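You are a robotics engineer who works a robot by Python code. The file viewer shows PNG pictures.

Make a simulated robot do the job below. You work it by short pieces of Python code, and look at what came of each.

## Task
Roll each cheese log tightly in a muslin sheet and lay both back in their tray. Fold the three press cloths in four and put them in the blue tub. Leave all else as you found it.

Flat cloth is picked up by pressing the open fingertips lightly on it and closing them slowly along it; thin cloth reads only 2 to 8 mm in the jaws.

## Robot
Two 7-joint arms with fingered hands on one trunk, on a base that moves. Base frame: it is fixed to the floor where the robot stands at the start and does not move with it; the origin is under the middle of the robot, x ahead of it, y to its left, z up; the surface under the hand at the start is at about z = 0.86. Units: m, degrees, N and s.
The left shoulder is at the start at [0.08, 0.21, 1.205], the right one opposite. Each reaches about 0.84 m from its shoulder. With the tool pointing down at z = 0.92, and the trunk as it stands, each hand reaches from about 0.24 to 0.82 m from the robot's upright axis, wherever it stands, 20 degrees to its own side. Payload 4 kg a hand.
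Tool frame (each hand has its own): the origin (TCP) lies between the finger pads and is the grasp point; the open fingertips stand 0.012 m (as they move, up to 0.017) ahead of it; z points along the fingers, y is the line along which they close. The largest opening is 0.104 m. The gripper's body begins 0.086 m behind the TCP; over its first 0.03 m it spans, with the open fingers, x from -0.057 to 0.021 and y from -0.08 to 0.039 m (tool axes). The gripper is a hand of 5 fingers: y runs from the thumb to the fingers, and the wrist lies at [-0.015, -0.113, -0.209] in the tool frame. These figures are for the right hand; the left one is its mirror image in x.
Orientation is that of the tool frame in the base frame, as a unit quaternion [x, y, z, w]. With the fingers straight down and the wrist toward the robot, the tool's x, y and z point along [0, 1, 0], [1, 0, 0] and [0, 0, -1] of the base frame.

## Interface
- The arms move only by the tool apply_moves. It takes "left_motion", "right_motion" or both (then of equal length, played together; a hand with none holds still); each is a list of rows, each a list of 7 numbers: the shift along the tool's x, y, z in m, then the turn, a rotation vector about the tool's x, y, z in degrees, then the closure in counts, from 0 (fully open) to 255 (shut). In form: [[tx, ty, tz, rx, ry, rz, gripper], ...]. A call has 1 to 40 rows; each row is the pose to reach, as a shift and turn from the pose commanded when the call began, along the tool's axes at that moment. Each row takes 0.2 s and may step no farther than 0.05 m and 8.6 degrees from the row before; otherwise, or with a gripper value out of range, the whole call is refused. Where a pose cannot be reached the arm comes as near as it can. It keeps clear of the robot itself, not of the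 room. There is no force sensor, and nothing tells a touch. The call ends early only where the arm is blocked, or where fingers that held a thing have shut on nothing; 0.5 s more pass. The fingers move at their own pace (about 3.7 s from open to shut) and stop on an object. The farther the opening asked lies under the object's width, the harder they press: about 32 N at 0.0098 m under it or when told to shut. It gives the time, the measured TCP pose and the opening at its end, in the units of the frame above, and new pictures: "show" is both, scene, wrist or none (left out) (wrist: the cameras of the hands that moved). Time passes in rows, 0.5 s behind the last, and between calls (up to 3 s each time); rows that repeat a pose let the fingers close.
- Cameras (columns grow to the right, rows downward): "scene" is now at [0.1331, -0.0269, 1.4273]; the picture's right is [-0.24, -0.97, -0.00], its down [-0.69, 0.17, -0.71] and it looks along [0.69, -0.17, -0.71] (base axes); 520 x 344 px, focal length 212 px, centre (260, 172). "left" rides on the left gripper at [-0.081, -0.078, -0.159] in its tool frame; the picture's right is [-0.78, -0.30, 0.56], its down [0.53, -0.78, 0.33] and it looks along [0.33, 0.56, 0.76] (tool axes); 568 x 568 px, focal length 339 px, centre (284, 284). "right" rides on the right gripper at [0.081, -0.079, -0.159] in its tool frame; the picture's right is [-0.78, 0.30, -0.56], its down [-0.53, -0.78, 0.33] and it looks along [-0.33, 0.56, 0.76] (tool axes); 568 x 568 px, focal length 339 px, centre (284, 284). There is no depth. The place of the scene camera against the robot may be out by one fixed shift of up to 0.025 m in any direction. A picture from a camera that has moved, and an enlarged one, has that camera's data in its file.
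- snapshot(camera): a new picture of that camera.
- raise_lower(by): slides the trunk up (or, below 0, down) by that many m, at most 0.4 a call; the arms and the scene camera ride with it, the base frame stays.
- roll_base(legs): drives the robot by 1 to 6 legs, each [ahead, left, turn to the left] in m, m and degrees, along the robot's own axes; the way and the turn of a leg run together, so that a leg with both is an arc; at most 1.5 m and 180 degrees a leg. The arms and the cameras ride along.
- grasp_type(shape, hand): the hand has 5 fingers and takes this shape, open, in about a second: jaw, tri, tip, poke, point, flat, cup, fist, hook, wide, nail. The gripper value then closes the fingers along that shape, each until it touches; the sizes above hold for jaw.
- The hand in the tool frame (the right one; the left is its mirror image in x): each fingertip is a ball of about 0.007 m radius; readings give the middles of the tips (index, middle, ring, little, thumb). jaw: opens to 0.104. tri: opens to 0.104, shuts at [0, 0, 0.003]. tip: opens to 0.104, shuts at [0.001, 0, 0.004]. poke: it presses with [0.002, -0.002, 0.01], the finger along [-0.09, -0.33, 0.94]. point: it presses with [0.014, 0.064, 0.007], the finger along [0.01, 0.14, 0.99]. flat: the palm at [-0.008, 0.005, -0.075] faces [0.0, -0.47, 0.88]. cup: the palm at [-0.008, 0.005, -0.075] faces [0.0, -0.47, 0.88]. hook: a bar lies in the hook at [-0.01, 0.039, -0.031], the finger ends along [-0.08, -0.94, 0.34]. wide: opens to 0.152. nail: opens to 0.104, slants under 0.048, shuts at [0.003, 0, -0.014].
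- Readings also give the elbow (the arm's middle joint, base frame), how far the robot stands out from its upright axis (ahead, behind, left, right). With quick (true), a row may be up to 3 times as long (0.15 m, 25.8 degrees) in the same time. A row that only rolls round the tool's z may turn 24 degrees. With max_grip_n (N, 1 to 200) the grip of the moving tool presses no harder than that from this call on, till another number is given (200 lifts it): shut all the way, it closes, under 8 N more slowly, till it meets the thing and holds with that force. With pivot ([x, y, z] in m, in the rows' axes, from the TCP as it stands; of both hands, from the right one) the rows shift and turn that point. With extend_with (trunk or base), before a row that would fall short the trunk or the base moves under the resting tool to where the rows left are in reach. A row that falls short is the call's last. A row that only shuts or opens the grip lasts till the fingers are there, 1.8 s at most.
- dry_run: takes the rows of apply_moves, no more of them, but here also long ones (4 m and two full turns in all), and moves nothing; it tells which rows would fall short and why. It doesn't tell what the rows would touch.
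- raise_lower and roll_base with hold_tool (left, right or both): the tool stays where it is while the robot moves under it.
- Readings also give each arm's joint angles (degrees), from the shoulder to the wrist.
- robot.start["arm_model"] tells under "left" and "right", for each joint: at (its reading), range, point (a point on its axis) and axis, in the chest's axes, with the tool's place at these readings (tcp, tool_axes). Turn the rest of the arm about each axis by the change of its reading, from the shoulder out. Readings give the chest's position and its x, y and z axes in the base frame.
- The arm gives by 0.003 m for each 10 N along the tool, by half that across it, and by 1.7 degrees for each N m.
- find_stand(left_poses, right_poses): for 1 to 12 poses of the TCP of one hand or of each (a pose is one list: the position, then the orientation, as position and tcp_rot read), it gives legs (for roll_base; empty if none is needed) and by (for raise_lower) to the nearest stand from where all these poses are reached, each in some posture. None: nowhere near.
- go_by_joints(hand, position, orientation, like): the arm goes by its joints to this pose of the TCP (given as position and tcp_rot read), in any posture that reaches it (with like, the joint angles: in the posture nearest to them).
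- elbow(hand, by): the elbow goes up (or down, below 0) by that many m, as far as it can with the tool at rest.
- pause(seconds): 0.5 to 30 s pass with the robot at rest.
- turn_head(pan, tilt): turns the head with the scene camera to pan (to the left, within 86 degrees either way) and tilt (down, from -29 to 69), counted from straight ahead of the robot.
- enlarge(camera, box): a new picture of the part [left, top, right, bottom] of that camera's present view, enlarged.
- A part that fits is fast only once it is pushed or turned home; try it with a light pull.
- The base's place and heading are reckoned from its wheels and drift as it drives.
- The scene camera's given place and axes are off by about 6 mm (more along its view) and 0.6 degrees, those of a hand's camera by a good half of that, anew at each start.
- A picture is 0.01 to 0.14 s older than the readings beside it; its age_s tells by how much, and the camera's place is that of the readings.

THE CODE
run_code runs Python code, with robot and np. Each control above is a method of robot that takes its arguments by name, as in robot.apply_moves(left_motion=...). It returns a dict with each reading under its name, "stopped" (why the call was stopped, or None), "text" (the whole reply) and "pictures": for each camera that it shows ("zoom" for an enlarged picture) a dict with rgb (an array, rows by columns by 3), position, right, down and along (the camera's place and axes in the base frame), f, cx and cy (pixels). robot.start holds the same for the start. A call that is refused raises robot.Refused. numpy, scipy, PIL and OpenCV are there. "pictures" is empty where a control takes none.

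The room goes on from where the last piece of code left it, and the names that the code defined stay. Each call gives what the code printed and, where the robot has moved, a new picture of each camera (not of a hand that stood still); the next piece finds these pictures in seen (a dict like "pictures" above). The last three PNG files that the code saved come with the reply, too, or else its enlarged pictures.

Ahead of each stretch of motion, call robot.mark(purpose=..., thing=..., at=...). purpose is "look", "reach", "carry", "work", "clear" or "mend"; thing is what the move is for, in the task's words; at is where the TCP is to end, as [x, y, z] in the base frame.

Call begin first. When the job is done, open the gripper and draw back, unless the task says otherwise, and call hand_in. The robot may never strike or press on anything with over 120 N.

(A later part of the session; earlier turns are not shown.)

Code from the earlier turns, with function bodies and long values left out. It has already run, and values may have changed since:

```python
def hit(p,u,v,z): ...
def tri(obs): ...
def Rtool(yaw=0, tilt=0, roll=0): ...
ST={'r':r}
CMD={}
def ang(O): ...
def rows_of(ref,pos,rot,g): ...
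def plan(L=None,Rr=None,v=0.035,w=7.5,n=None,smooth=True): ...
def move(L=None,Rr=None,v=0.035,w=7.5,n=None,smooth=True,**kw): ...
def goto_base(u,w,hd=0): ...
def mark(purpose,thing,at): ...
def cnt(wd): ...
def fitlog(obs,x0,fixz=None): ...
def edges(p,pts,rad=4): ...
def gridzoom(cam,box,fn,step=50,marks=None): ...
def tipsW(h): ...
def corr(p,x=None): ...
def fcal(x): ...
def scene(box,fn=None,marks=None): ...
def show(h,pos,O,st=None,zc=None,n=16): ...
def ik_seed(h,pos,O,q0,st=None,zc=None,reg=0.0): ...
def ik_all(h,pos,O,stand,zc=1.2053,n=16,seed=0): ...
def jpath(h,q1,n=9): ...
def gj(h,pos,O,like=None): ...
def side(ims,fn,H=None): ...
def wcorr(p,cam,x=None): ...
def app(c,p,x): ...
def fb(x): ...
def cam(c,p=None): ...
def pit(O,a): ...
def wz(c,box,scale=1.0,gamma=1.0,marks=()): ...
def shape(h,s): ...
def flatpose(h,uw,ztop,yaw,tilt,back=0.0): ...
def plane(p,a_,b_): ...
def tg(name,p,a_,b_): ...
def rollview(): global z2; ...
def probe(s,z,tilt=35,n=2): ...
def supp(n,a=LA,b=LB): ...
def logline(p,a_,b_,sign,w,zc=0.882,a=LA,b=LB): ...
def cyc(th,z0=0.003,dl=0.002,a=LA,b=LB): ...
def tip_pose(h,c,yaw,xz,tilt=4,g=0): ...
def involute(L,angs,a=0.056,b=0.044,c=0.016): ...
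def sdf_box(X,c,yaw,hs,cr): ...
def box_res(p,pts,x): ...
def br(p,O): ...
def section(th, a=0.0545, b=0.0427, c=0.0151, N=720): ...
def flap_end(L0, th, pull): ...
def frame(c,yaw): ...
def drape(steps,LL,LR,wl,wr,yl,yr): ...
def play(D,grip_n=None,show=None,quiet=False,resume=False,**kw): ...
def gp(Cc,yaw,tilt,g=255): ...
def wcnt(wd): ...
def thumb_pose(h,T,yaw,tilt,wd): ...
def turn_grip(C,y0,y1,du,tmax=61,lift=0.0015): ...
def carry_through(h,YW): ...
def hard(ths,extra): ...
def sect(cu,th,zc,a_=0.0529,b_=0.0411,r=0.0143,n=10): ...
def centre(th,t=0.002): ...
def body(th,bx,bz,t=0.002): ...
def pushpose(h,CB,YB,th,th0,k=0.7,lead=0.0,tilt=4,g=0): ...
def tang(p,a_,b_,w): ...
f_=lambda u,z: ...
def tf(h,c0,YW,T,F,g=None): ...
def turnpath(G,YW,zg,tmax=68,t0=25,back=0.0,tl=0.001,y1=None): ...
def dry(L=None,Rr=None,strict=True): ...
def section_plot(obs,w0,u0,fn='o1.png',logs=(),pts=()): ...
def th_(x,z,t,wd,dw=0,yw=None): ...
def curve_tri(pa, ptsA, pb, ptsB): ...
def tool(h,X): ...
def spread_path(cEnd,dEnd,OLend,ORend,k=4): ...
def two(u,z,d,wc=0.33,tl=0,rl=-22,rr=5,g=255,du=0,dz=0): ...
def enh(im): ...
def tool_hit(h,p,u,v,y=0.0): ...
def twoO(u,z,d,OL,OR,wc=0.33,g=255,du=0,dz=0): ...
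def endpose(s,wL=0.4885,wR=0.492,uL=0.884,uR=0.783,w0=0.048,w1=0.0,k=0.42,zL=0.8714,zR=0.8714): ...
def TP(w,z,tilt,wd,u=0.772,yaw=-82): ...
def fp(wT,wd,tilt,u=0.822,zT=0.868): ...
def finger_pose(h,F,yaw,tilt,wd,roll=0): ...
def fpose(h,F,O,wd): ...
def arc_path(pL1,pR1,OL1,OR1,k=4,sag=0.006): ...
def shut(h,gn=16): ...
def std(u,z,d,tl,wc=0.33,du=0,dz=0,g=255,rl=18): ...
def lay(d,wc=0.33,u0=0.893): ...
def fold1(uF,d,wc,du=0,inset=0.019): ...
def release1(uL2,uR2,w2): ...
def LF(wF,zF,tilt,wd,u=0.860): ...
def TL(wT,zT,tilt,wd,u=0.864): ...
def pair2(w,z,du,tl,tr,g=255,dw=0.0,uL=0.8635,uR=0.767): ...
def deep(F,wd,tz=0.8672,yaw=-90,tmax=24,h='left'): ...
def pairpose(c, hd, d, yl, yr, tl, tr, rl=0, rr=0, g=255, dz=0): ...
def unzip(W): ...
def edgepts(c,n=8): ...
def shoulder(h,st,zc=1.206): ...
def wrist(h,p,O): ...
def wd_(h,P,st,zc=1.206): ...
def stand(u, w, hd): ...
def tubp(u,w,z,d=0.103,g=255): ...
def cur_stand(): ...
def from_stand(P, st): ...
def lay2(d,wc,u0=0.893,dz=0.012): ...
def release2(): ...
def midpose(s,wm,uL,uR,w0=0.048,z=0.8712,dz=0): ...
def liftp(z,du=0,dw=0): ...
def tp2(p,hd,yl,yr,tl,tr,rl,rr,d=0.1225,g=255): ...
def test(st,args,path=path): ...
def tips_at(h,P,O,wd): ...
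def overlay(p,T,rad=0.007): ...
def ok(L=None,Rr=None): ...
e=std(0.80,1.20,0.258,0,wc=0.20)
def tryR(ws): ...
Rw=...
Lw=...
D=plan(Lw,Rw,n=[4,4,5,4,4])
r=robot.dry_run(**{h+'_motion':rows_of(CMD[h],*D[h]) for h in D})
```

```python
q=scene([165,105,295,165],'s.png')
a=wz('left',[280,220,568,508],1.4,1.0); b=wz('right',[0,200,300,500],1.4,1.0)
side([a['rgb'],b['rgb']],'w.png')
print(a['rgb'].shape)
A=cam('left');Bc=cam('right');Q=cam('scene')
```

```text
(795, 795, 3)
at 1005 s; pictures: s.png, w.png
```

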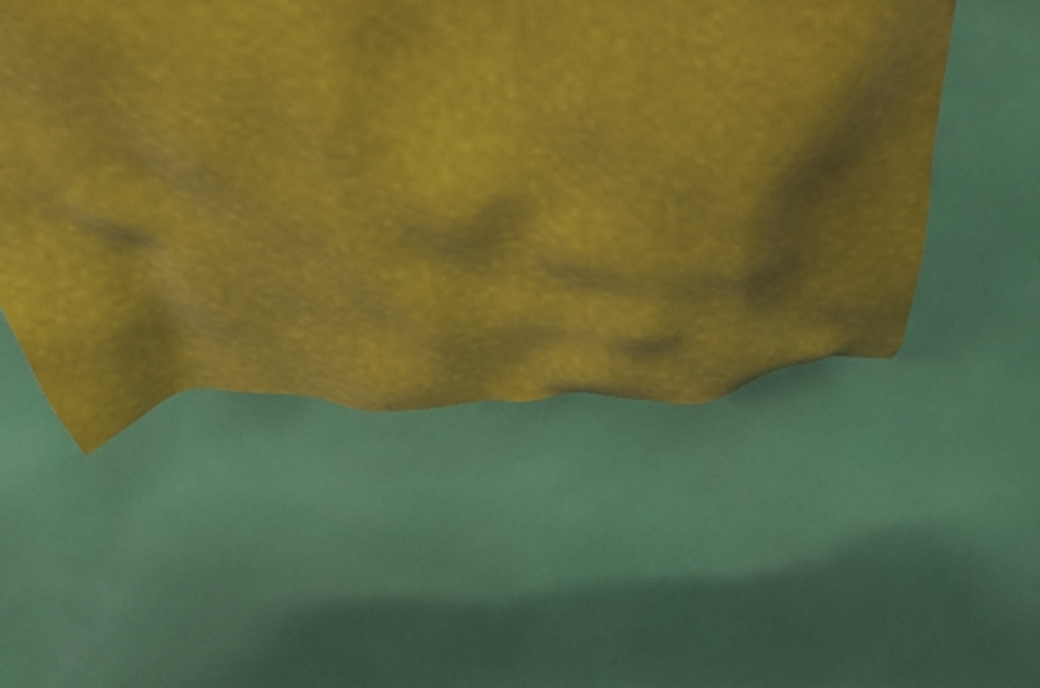

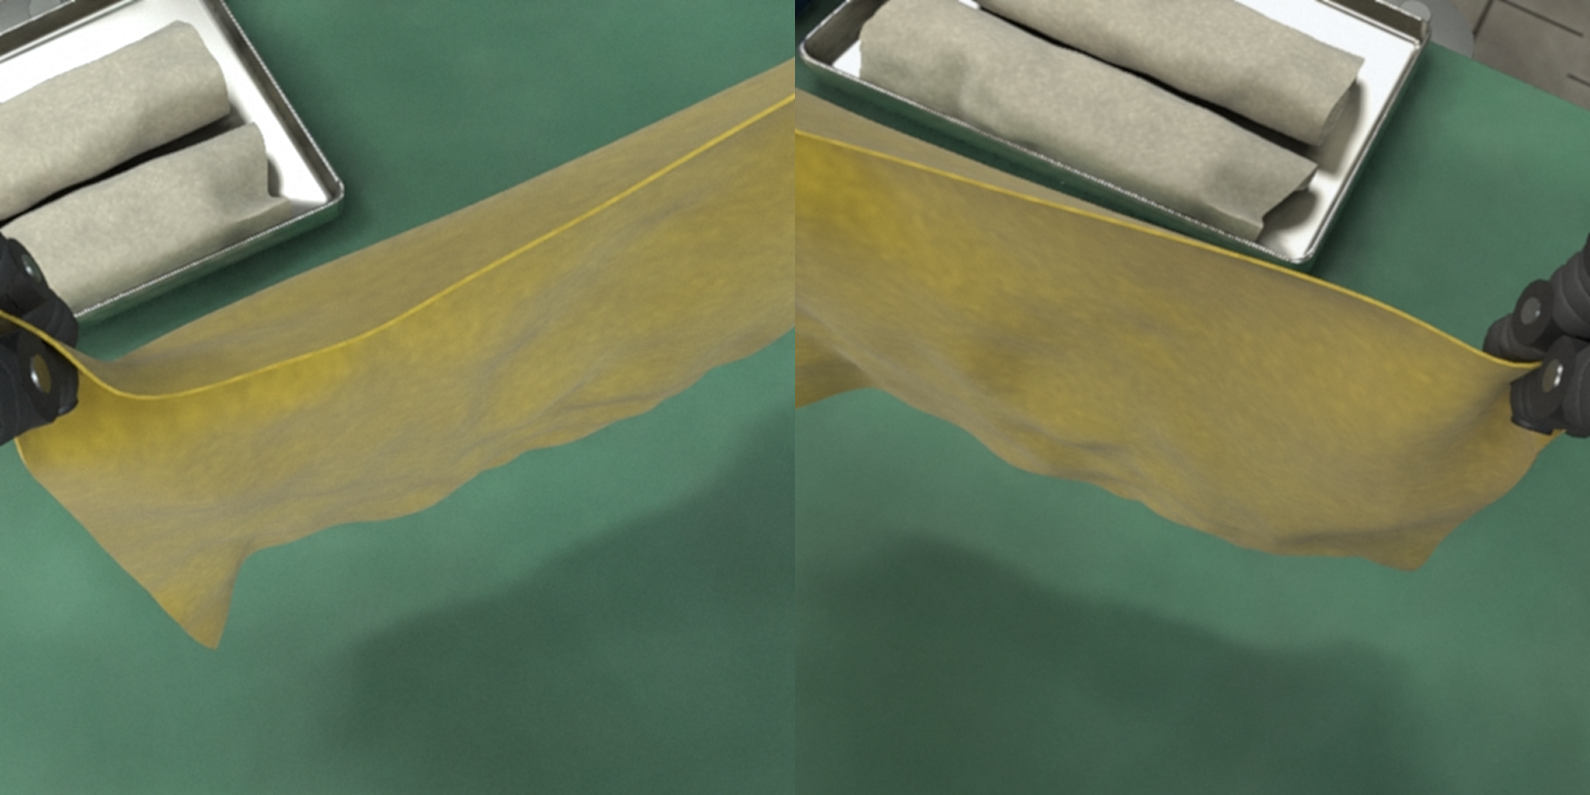

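```python
print(tri([(q,87,455),(a,216,649)])); print(tri([(q,896,357),(b,1417-795,570)]))
curve_tri(q,[(190,388),(380,410),(580,392),(705,404)],a,[(216,649),(245,555),(330,527),(420,512),(480,472),(570,443),(660,405),(710,368),(795,328)]);
curve_tri(q,[(380,410),(580,392),(705,404),(830,355)],b,[(85,388),(160,425),(230,470),(310,485),(380,522),(480,555),(560,557),(622,570)]);
```

```text
(array([0.7632, 0.3348, 0.9442]), [array([-2. ,  0.7]), array([ 0.9, -1.3])])
(array([0.8125, 0.0607, 0.9197]), [array([14.6, -0.7]), array([-9.8, -4.5])])
(190, 388) [0.7913 0.3051 0.942 ] err 0.4 [256. 551.]
(380, 410) [0.785  0.2431 0.9348] err 0.3 [403. 515.]
(580, 392) [0.7875 0.176  0.9374] err 0.9 [555. 448.]
(705, 404) [0.7895 0.134  0.9262] err 0.4 [644. 412.]
(380, 410) [0.7885 0.2444 0.9303] err 0.9 [210. 457.]
(580, 392) [0.7905 0.1763 0.9338] err 0.5 [358. 510.]
(705, 404) [0.7935 0.1342 0.9209] err 0.8 [450. 545.]
(830, 355) [0.8029 0.0903 0.9336] err 1.0 [550. 557.]
at 1005 s; pictures: none, as the robot has not moved
```

```python
dY=0.2595; wc=0.20
W=[std(u,z,dY,tl,wc,0,-0.013) for u,z,tl in [(0.883,1.172,-2),(0.910,1.142,-5),(0.850,1.110,-3),(0.775,1.056,0),(0.712,1.002,2),(0.676,0.970,2)]]
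print(W[0][0][0],W[0][1][0])
assert W[0][0][0][2]<W[0][1][0][2]
Lw,Rw=unzip(W); dry(Lw,Rw)
mark('work','yellow press cloth, lay its lower half',Lw[-1][0])
move(Lw,Rw,n=[4,3,4,4,3,3],resume=True)
q=scene([140,100,320,219],'s.png')
a=wz('left',[150,50,568,468],0.9); b=wz('right',[0,50,418,468],0.9)
side([a['rgb'],b['rgb']],'w.png')
```

```text
[0.883  0.3297 1.1655] [0.883  0.0703 1.1785]
every row is in reach
t=1009.7 stopped: None base [ 0.3118  0.1345 -2.6   ] chest z 1.205
  left [0.677  0.3295 0.9642] ytr [  0.2   1.6 -18.1] err mm [ 1.  -0.2  0.7] w 0.0000 elbow [0.35 0.54 0.98] q [104  42 -93 140  48 -81  34]
  right [0.6767 0.0695 0.976 ] ytr [-0.1  2.1 18.1] err mm [ 0.7 -0.7 -0.5] w 0.0000 elbow [ 0.53 -0.28  1.03] q [ 47  56 -90 137  29 -90  80]
at 1010 s; pictures: scene, right, left, s.png, w.png
```

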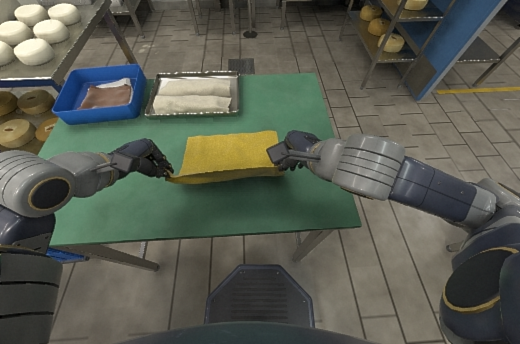

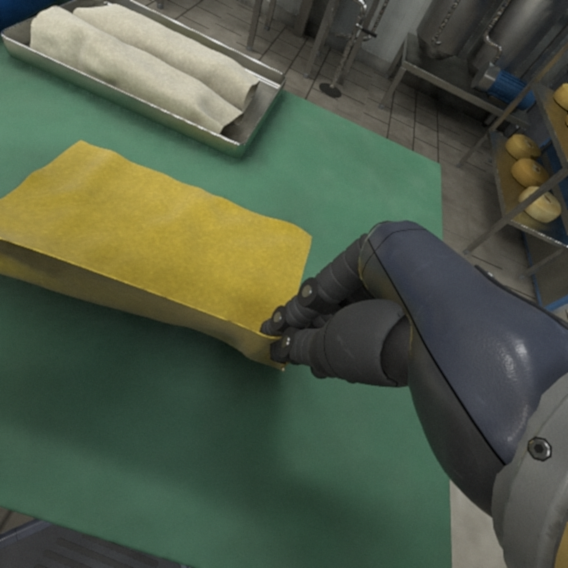

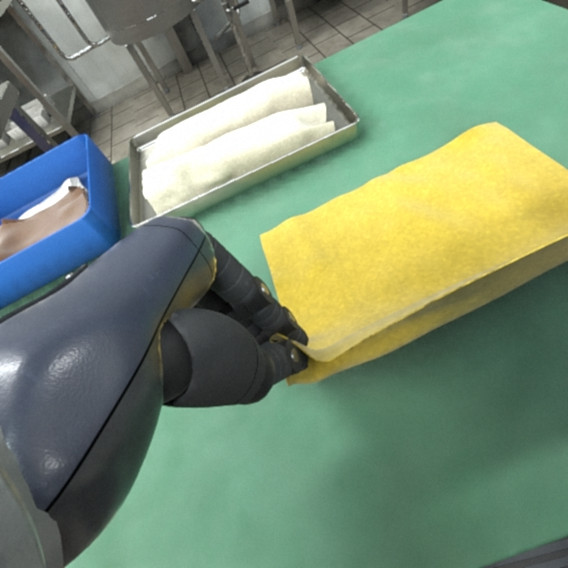

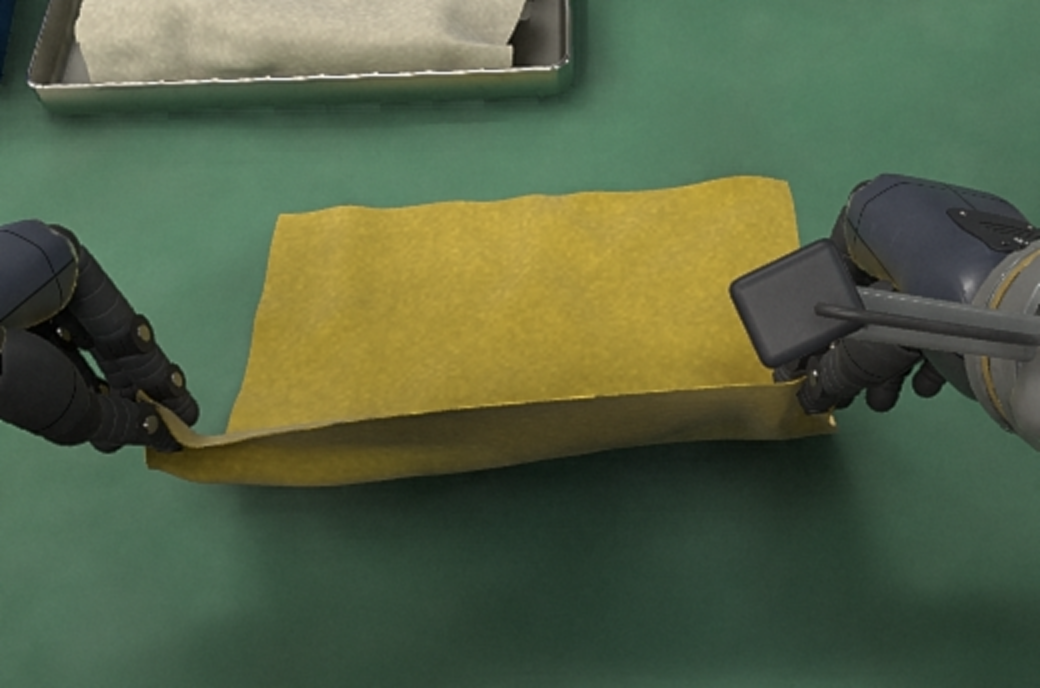

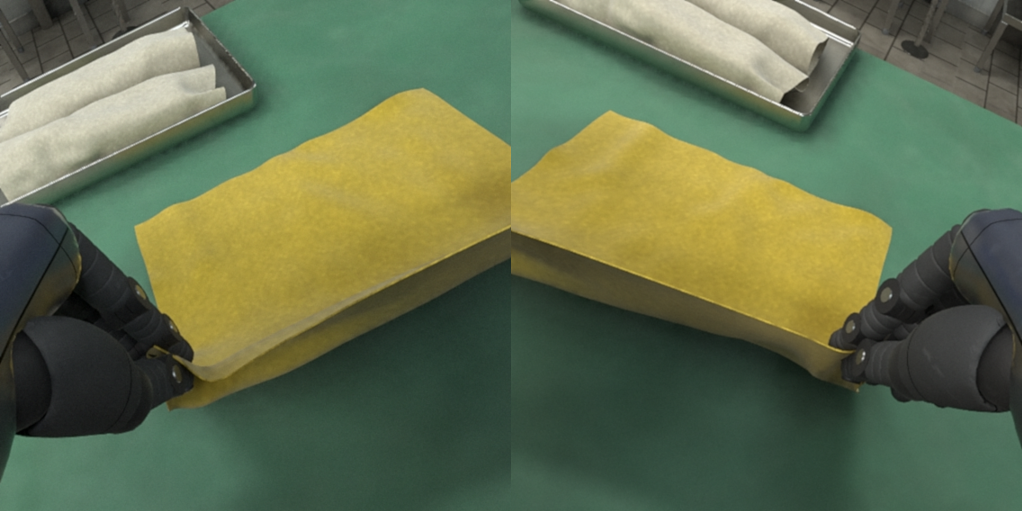

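```python
for px in [(278,214),(340,206),(440,203),(540,196),(640,191),(740,177),(788,182),(228,430),(797,245)]:
    print(px,np.round(hit(q,*px,0.8635),4))
print('L',[np.round(hit(a,*p,0.8635),4) for p in [(135,227),(270,160),(425,89)]])
print('R',[np.round(hit(b,*p,0.8635),4) for p in [(611-511,111),(760-511,172),(892-511,227)]])
a2=wz('left',[250,300,350,400],1.0,0.8); b2=wz('right',[230,300,330,400],1.0,0.8)
c1=scene([155,158,190,190]); c2=scene([262,155,297,187])
side([a2['rgb'],b2['rgb']],'w.png',600); side([c1['rgb'],c2['rgb']],'s.png',600)
```

```text
(278, 214) [0.8694 0.3396 0.8635]
(340, 206) [0.8735 0.3062 0.8635]
(440, 203) [0.8733 0.2512 0.8635]
(540, 196) [0.8759 0.1961 0.8635]
(640, 191) [0.877  0.1406 0.8635]
(740, 177) [0.8847 0.0844 0.8635]
(788, 182) [0.8799 0.0578 0.8635]
(228, 430) [0.7336 0.3474 0.8635]
(797, 245) [0.8357 0.0567 0.8635]
L [array([0.8648, 0.3398, 0.8635]), array([0.8736, 0.2051, 0.8635]), array([0.8765, 0.0603, 0.8635])]
R [array([0.8653, 0.3332, 0.8635]), array([0.8733, 0.1937, 0.8635]), array([0.8798, 0.0586, 0.8635])]
at 1010 s; pictures: w.png, s.png
```

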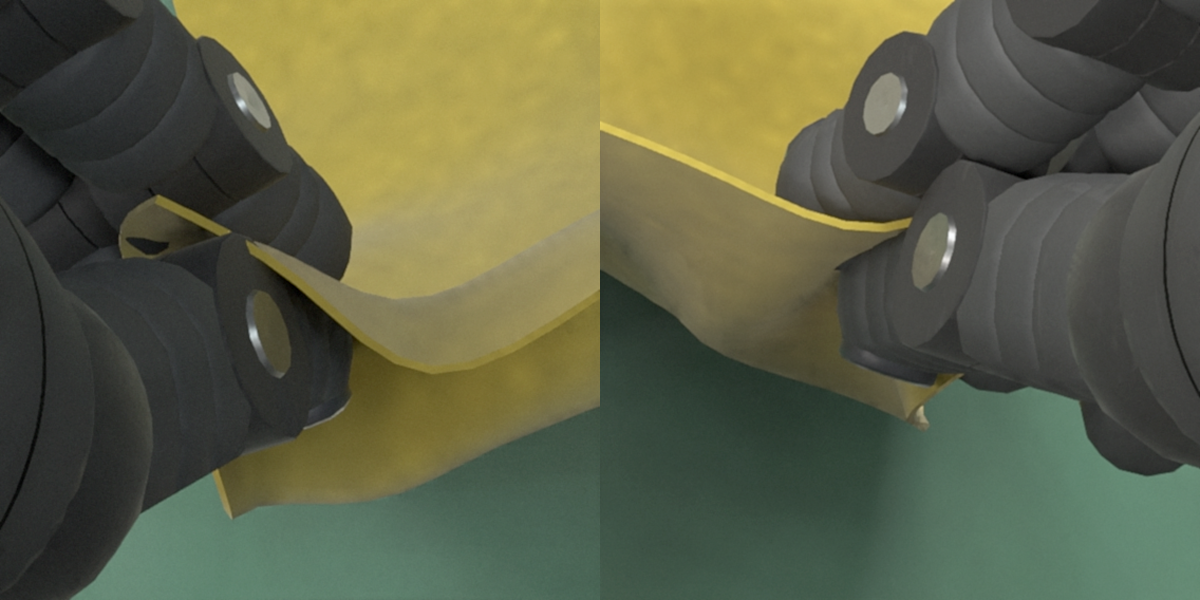

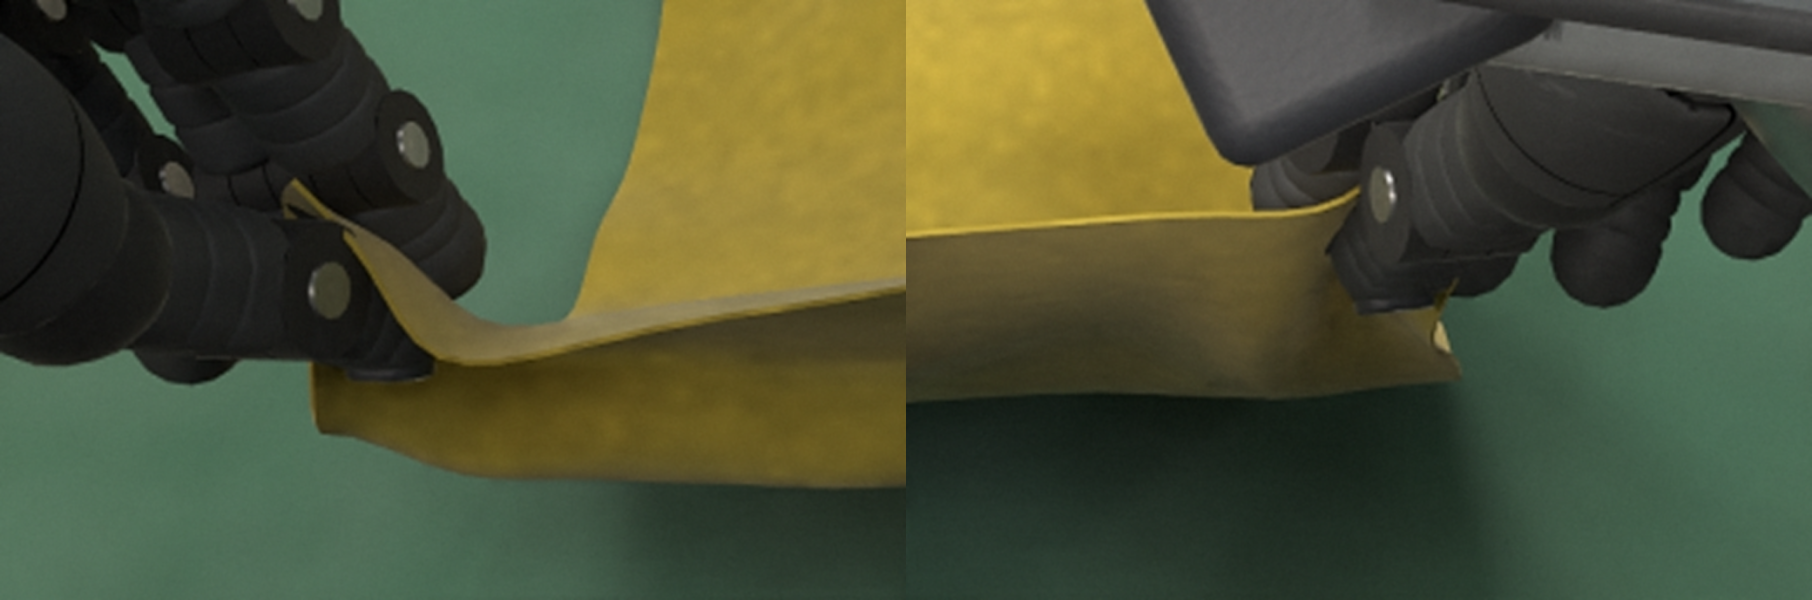

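```python
ue=0.8475; du=-0.023
W=[std(ue-0.150,0.974,dY,-5,wc,du*0.35,-0.011),std(ue-0.097,0.964,dY,-13,wc,du*0.65,-0.008),std(ue-0.038,0.927,dY,-20,wc,du,-0.003,rl=16),std(ue,0.884,dY,-22,wc,du,0,rl=15)]
Lw,Rw=unzip(W); dry(Lw,Rw)
mark('work','yellow press cloth, first fold',Lw[-1][0])
move(Lw,Rw,n=[3,4,4,4],resume=True)
q=scene([140,100,320,219],'s.png')
a=wz('left',[150,150,568,568],0.9); b=wz('right',[0,150,418,568],0.9)
side([a['rgb'],b['rgb']],'w.png')
```

```text
every row is in reach
t=1013.6 stopped: None base [ 0.3118  0.1345 -2.6   ] chest z 1.204
  left [0.8362 0.3304 0.8844] ytr [  0.3 -22.1 -15.1] err mm [0.2 0.6 0.4] w 0.0000 elbow [0.55 0.55 1.04] q [ 53  58 -73  85  62 -81  28]
  right [0.8591 0.0698 0.8838] ytr [  0.1 -21.9  15. ] err mm [ 0.1 -0.4 -0.2] w 0.0000 elbow [ 0.61 -0.21  1.06] q [ 24  63 -73  73  61 -76  43]
at 1014 s; pictures: scene, right, left, s.png, w.png
```

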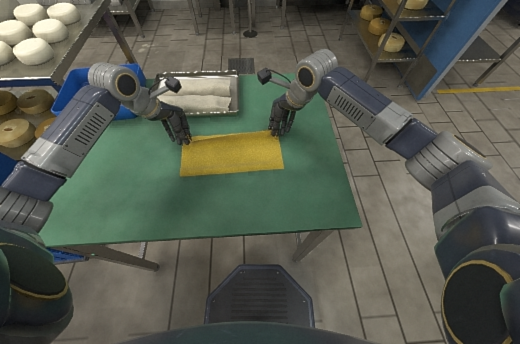

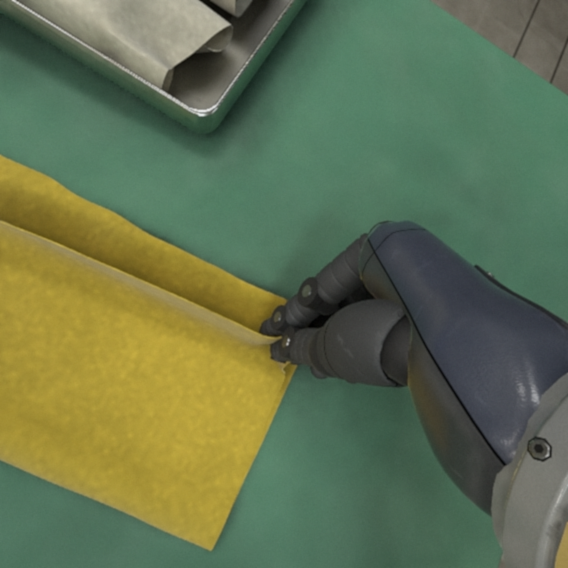

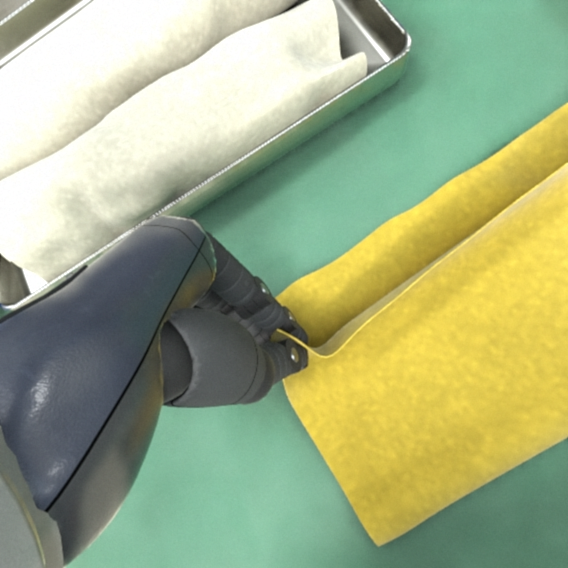

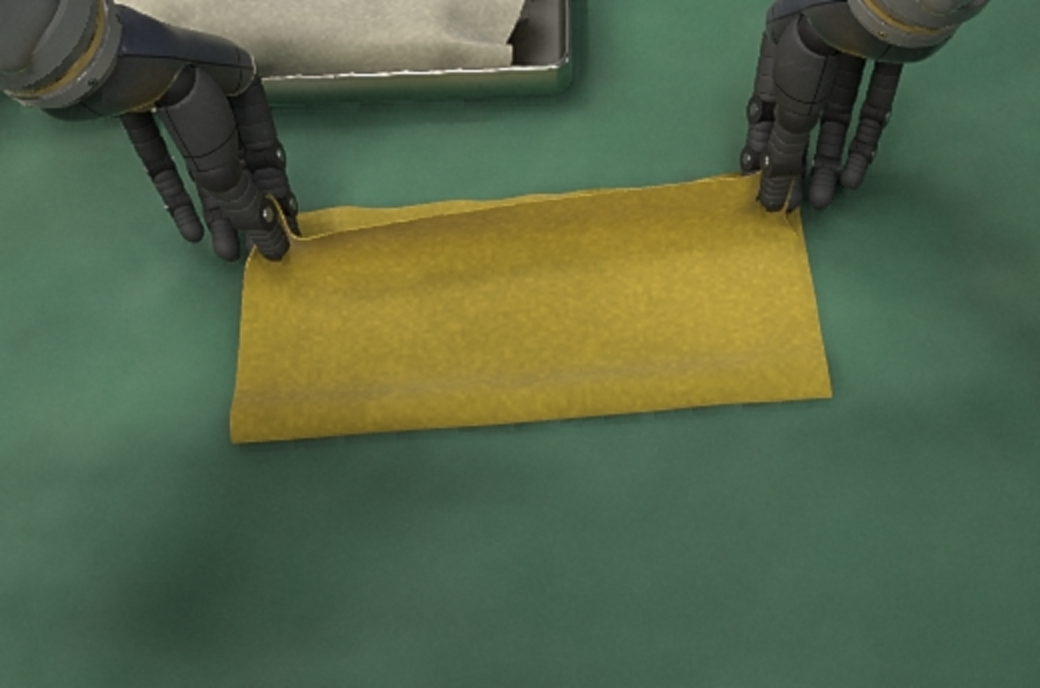

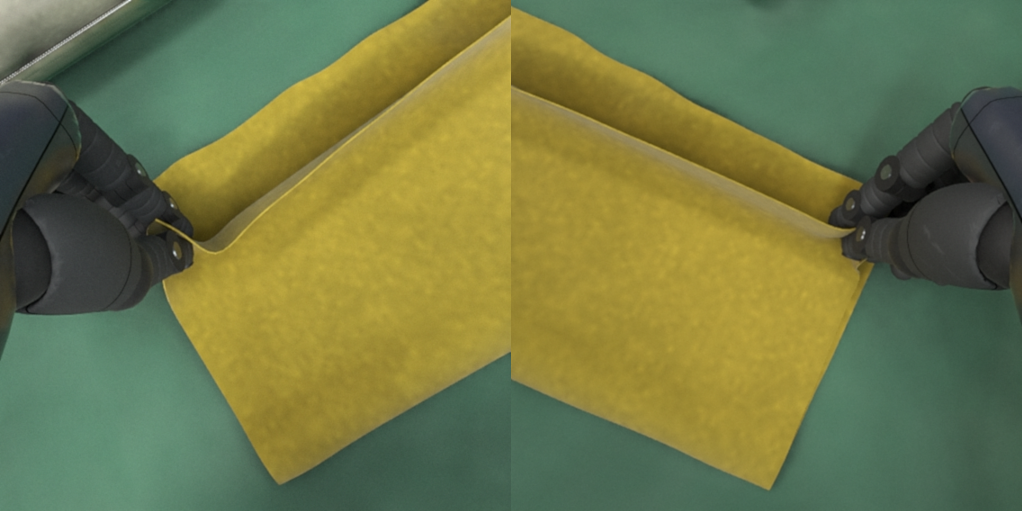

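```python
pL,OL=CMD['left']; pR,OR=CMD['right']; g1=wcnt(0.024)
Lw=[(pL+[0.004,0.001,-0.001],OL,g1),(pL+[0.028,0.002,0.024],Rtool(-5,-18,-12),g1)]
Rw=[(pR+[0.002,-0.001,-0.001],OR,g1),(pR+[0.016,-0.004,0.024],Rtool(5,-18,12),g1)]
dry(Lw,Rw)
mark('clear','yellow press cloth',Lw[-1][0])
move(Lw,Rw,n=[6,3])
q=scene([140,100,320,219],'s.png')
a=wz('left',[150,150,568,568],0.9); b=wz('right',[0,150,418,568],0.9)
side([a['rgb'],b['rgb']],'w.png')
```

```text
every row is in reach
t=1016.9 stopped: None base [ 0.3118  0.1345 -2.6   ] chest z 1.205
  left [0.8643 0.3324 0.9083] ytr [ -4.9 -18.1 -11.9] err mm [0.3 0.7 0.3] w 0.0245 elbow [0.57 0.55 1.06] q [ 49  62 -71  82  63 -80  24]
  right [0.8753 0.0657 0.9074] ytr [  5.2 -18.1  11.9] err mm [ 0.3 -0.5 -0.6] w 0.0235 elbow [ 0.63 -0.21  1.08] q [ 23  68 -73  73  61 -76  39]
at 1017 s; pictures: scene, right, left, s.png, w.png
```

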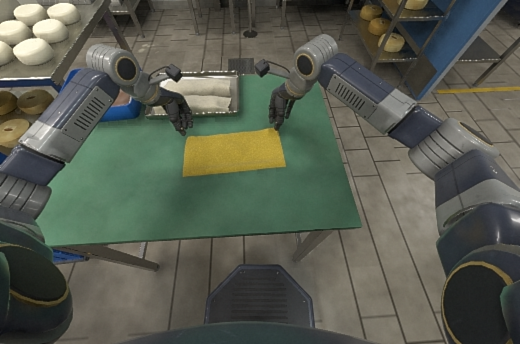

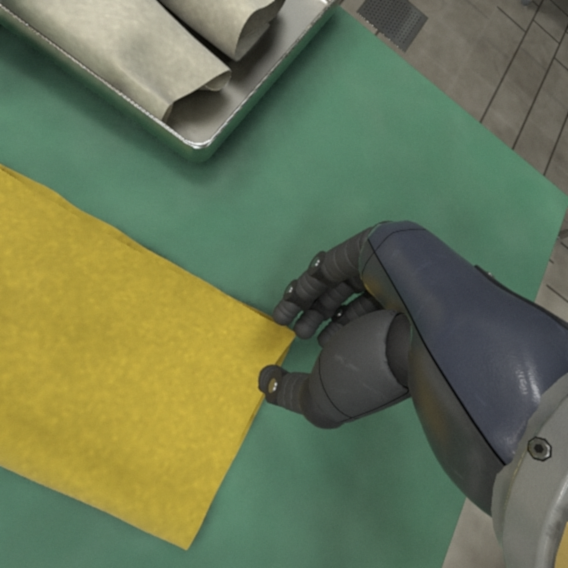

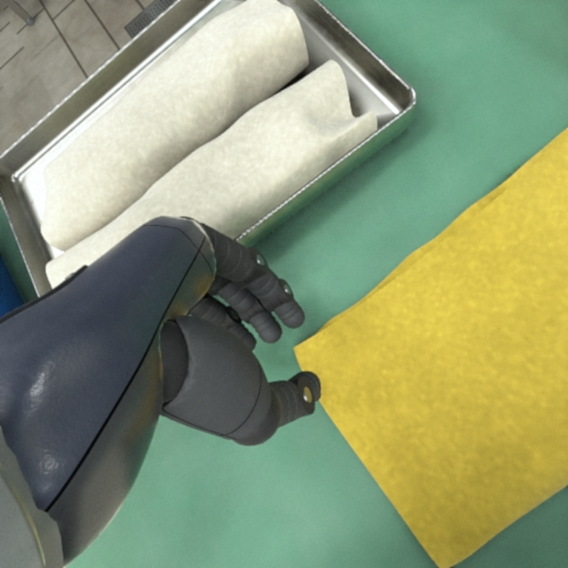

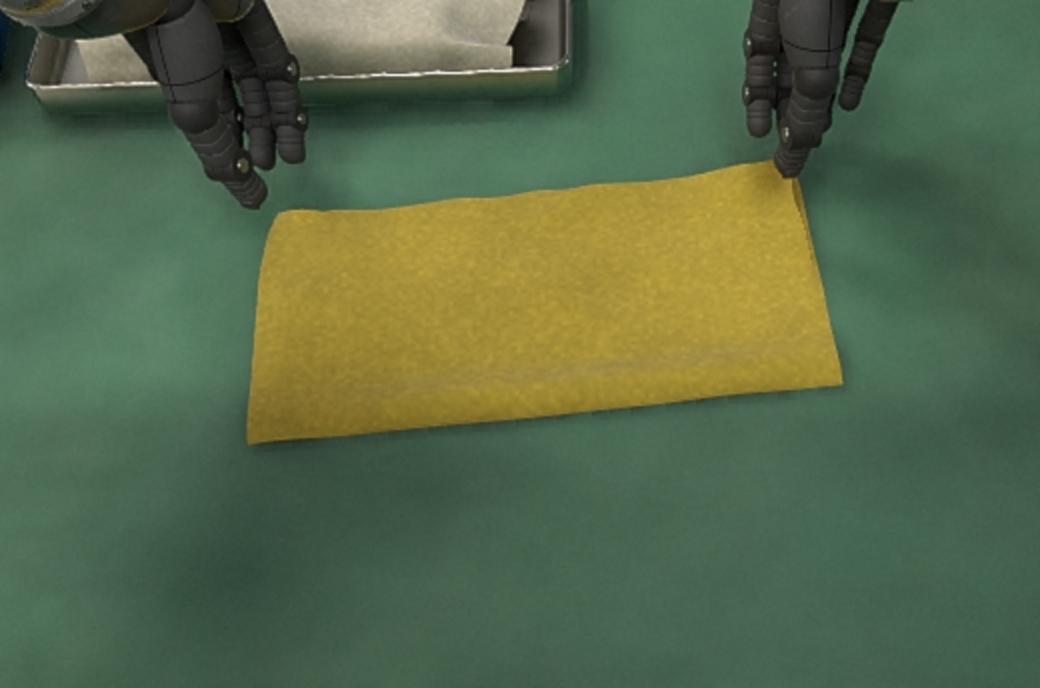

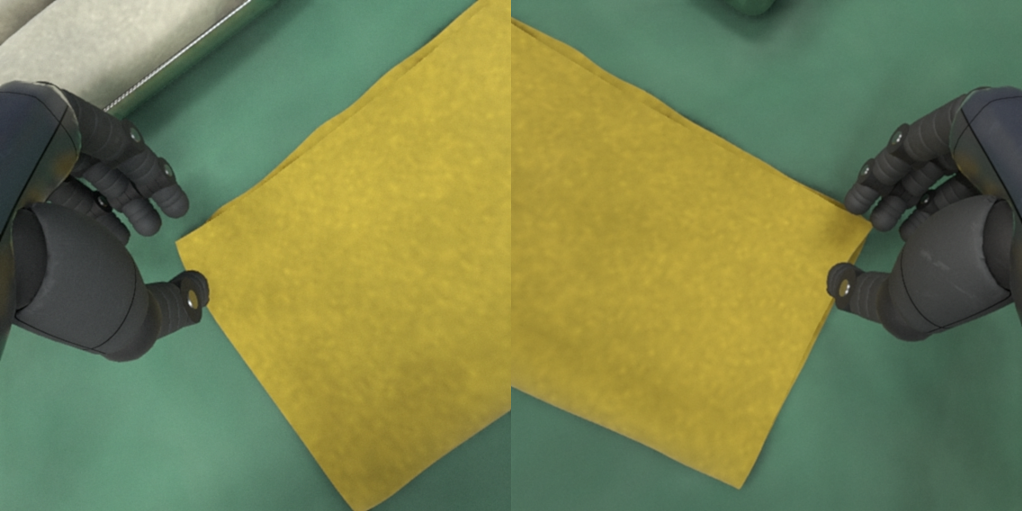

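```python
for px,z in [((280,211),0.866),((440,200),0.8635),((540,190),0.8635),((640,182),0.8635),((843,384),0.866),((248,444),0.866),((545,416),0.865),((256,320),0.865),((820,270),0.8635)]:
    print(px,np.round(hit(q,*px,z),4))
print('R',np.round(hit(b,871-511,226,0.866),4),np.round(hit(b,741-511,489,0.866),4),'L',np.round(hit(a,176,242,0.866),4))
mk=[[0.88,0.19,0.8635],[0.87,0.19,0.865],[0.8775,0.222,0.8635],[0.8825,0.158,0.8635]]
a=wz('left',[400,120,568,288],1.0,1.3,marks=mk); b=wz('right',[0,130,168,298],1.0,1.3,marks=mk)
side([a['rgb'],b['rgb']],'w.png',750)
```

```text
(280, 211) [0.8698 0.3375 0.866 ]
(440, 200) [0.8758 0.2512 0.8635]
(540, 190) [0.8806 0.1962 0.8635]
(640, 182) [0.8839 0.1405 0.8635]
(843, 384) [0.7461 0.0417 0.866 ]
(248, 444) [0.7247 0.3354 0.866 ]
(545, 416) [0.7347 0.191  0.865 ]
(256, 320) [0.7987 0.3415 0.865 ]
(820, 270) [0.819  0.046  0.8635]
R [0.8925 0.055  0.866 ] [0.7523 0.0407 0.866 ] L [0.87   0.3398 0.866 ]
at 1017 s; pictures: w.png
```

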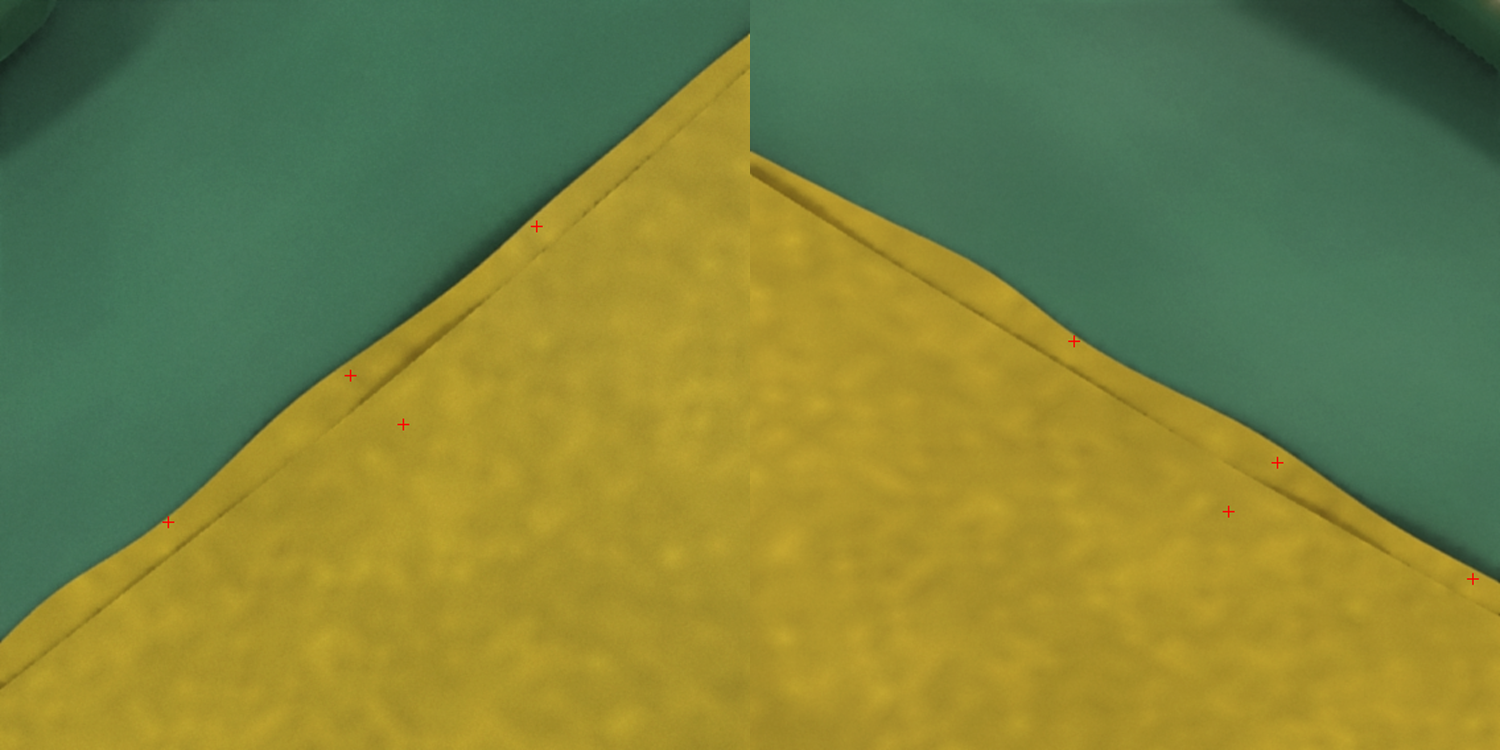

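```python
pLm=np.array([0.8725,0.1965]); pRm=np.array([0.7525,0.189])
def midY(s,w0=0.050,z=0.8712,dz=0):
    wd=w0*(1-s); g=255 if s>=1 else wcnt(wd+0.001)
    return (np.r_[pLm,z+dz],Rtool(-90,0.8+0.9*s,2),g),(np.r_[pRm,z+dz],Rtool(92,0.8+0.7*s,-4),g)
g2=wcnt(0.051)
e1=midY(0,dz=0.018); e0=midY(0)
Lw=[(np.array([0.868,0.297,0.937]),Rtool(-42,-8,-5),g2),(np.array([0.8725,0.22,0.918]),Rtool(-82,0,1),g2),e1[0],e0[0]]
Rw=[(np.array([0.81,0.10,0.938]),Rtool(46,-8,3),g2),(np.array([0.758,0.169,0.918]),Rtool(85,-1,-3),g2),e1[1],e0[1]]
dry(Lw,Rw)
mark('reach','yellow press cloth, middle of the strip',e0[0][0])
move(Lw,Rw,n=[6,6,3,3],grip_n=8)
for h in CMD: print(h,np.round(tipsW(h),4).tolist())
q=scene([140,100,320,219],'s.png')
a=wz('left',[200,240,440,480],1.0,1.1); b=wz('right',[128,240,368,480],1.0,1.1)
side([a['rgb'],b['rgb']],'w.png')
```

```text
every row is in reach
t=1020.9 stopped: None base [ 0.3118  0.1345 -2.6   ] chest z 1.204
  left [0.8728 0.1971 0.873 ] ytr [-89.8   0.9   2. ] err mm [0.3 0.6 1.8] w 0.0496 elbow [0.63 0.48 1.05] q [ 30  61 -69  64  87 -74 -64]
  right [0.7521 0.1884 0.8728] ytr [92.1  0.7 -4.2] err mm [-0.4 -0.6  1.6] w 0.0493 elbow [ 0.62 -0.19  1.05] q [ 20  59 -82  85  77 -61 -38]
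left [[0.8675, 0.165, 0.8694], [0.8841, 0.1643, 0.8698], [0.9009, 0.1647, 0.8749], [0.9149, 0.1639, 0.8866], [0.8728, 0.2304, 0.87]]
right [[0.7451, 0.2195, 0.8678], [0.7622, 0.2214, 0.87], [0.7788, 0.2224, 0.8735], [0.7929, 0.225, 0.8879], [0.7545, 0.1555, 0.8702]]
at 1021 s; pictures: scene, right, left, s.png, w.png
```

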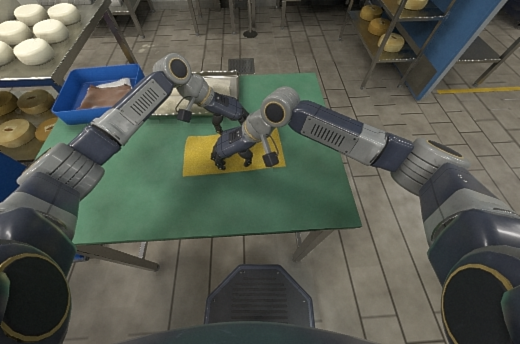

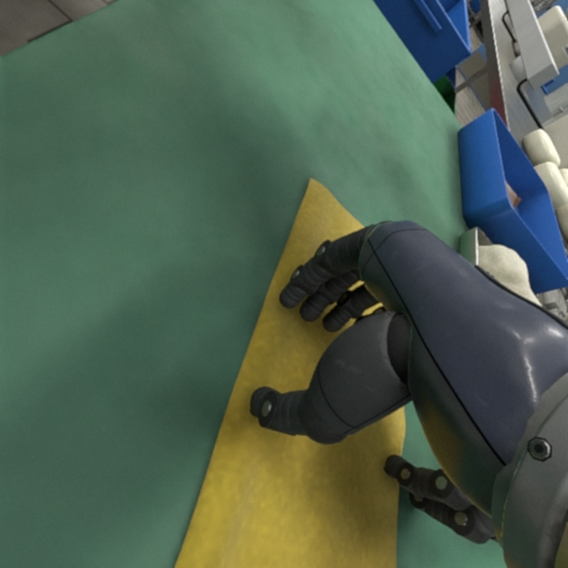

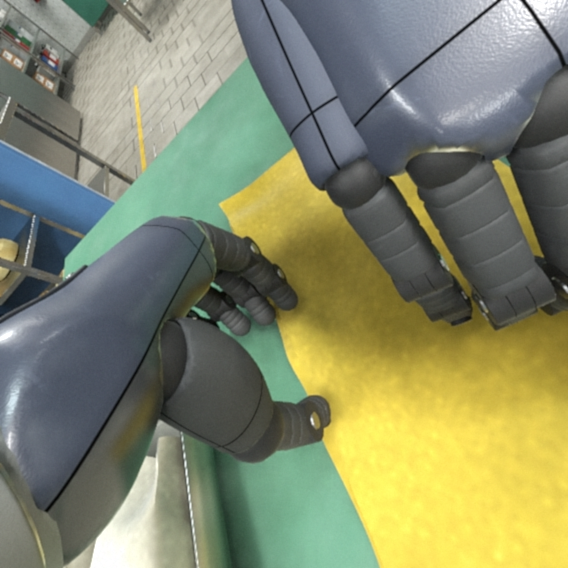

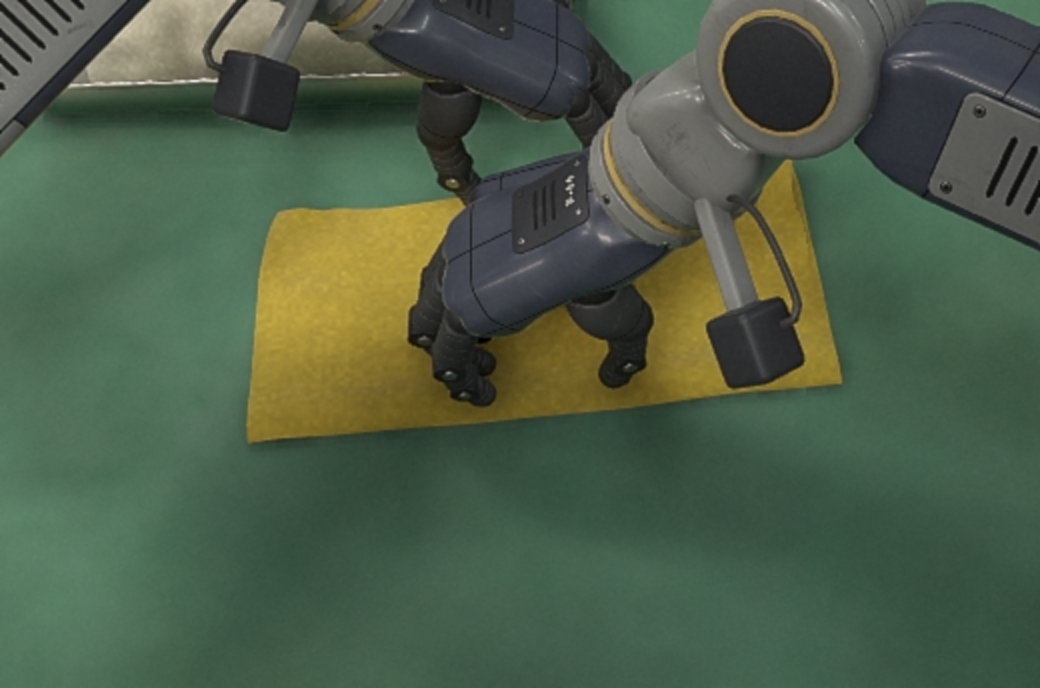

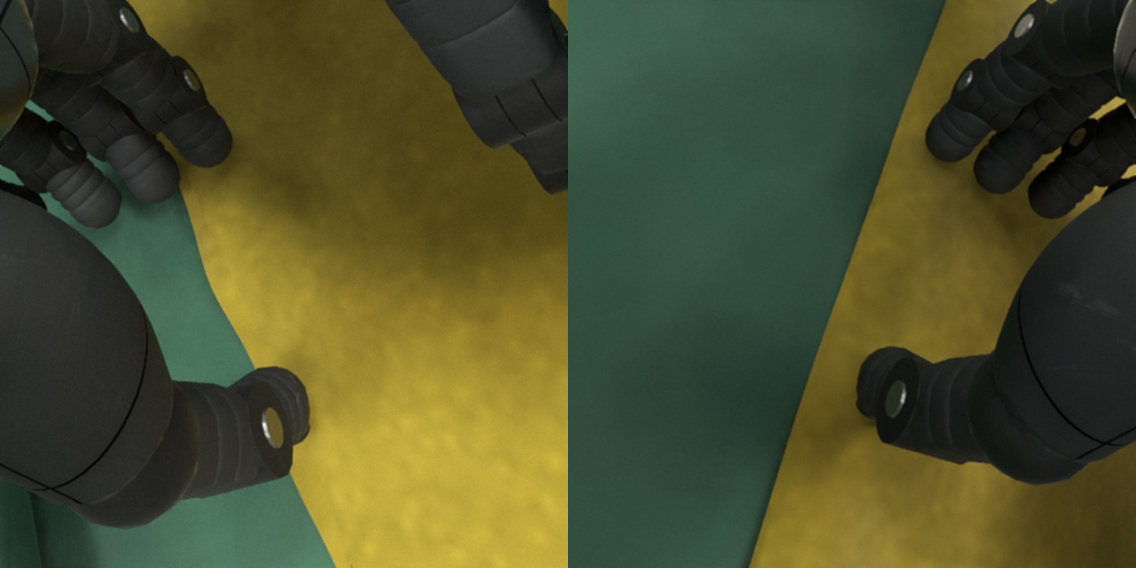

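```python
W=[midY(s) for s in (0.25,0.5)]
Lw,Rw=unzip(W)
mark('reach','yellow press cloth, pinch its middle',Lw[-1][0])
move(Lw,Rw,n=[3,3],grip_n=8)
for h in CMD: print(h,np.round(tipsW(h),4).tolist())
q=scene([140,100,320,219],'s.png')
a=wz('left',[240,270,380,410],1.1,1.1); b=wz('right',[200,270,340,410],1.1,1.1)
side([a['rgb'],b['rgb']],'w.png')
```

```text
t=1022.5 stopped: None base [ 0.3118  0.1345 -2.6   ] chest z 1.204
  left [0.8731 0.1972 0.8722] ytr [-89.9   1.    2. ] err mm [0.6 0.7 1. ] w 0.0235 elbow [0.63 0.48 1.05] q [ 30  61 -69  64  87 -74 -64]
  right [0.7527 0.1891 0.8719] ytr [92.   1.2 -4.1] err mm [0.2 0.1 0.7] w 0.0240 elbow [ 0.61 -0.19  1.05] q [ 20  59 -82  85  77 -61 -39]
left [[0.8671, 0.1812, 0.8683], [0.8839, 0.1791, 0.8697], [0.9013, 0.182, 0.873], [0.9145, 0.1806, 0.8862], [0.8716, 0.2102, 0.871]]
right [[0.7474, 0.2049, 0.8688], [0.7636, 0.2083, 0.8701], [0.779, 0.2051, 0.8727], [0.7929, 0.2088, 0.8865], [0.7516, 0.1793, 0.8717]]
at 1023 s; pictures: scene, right, left, s.png, w.png
```

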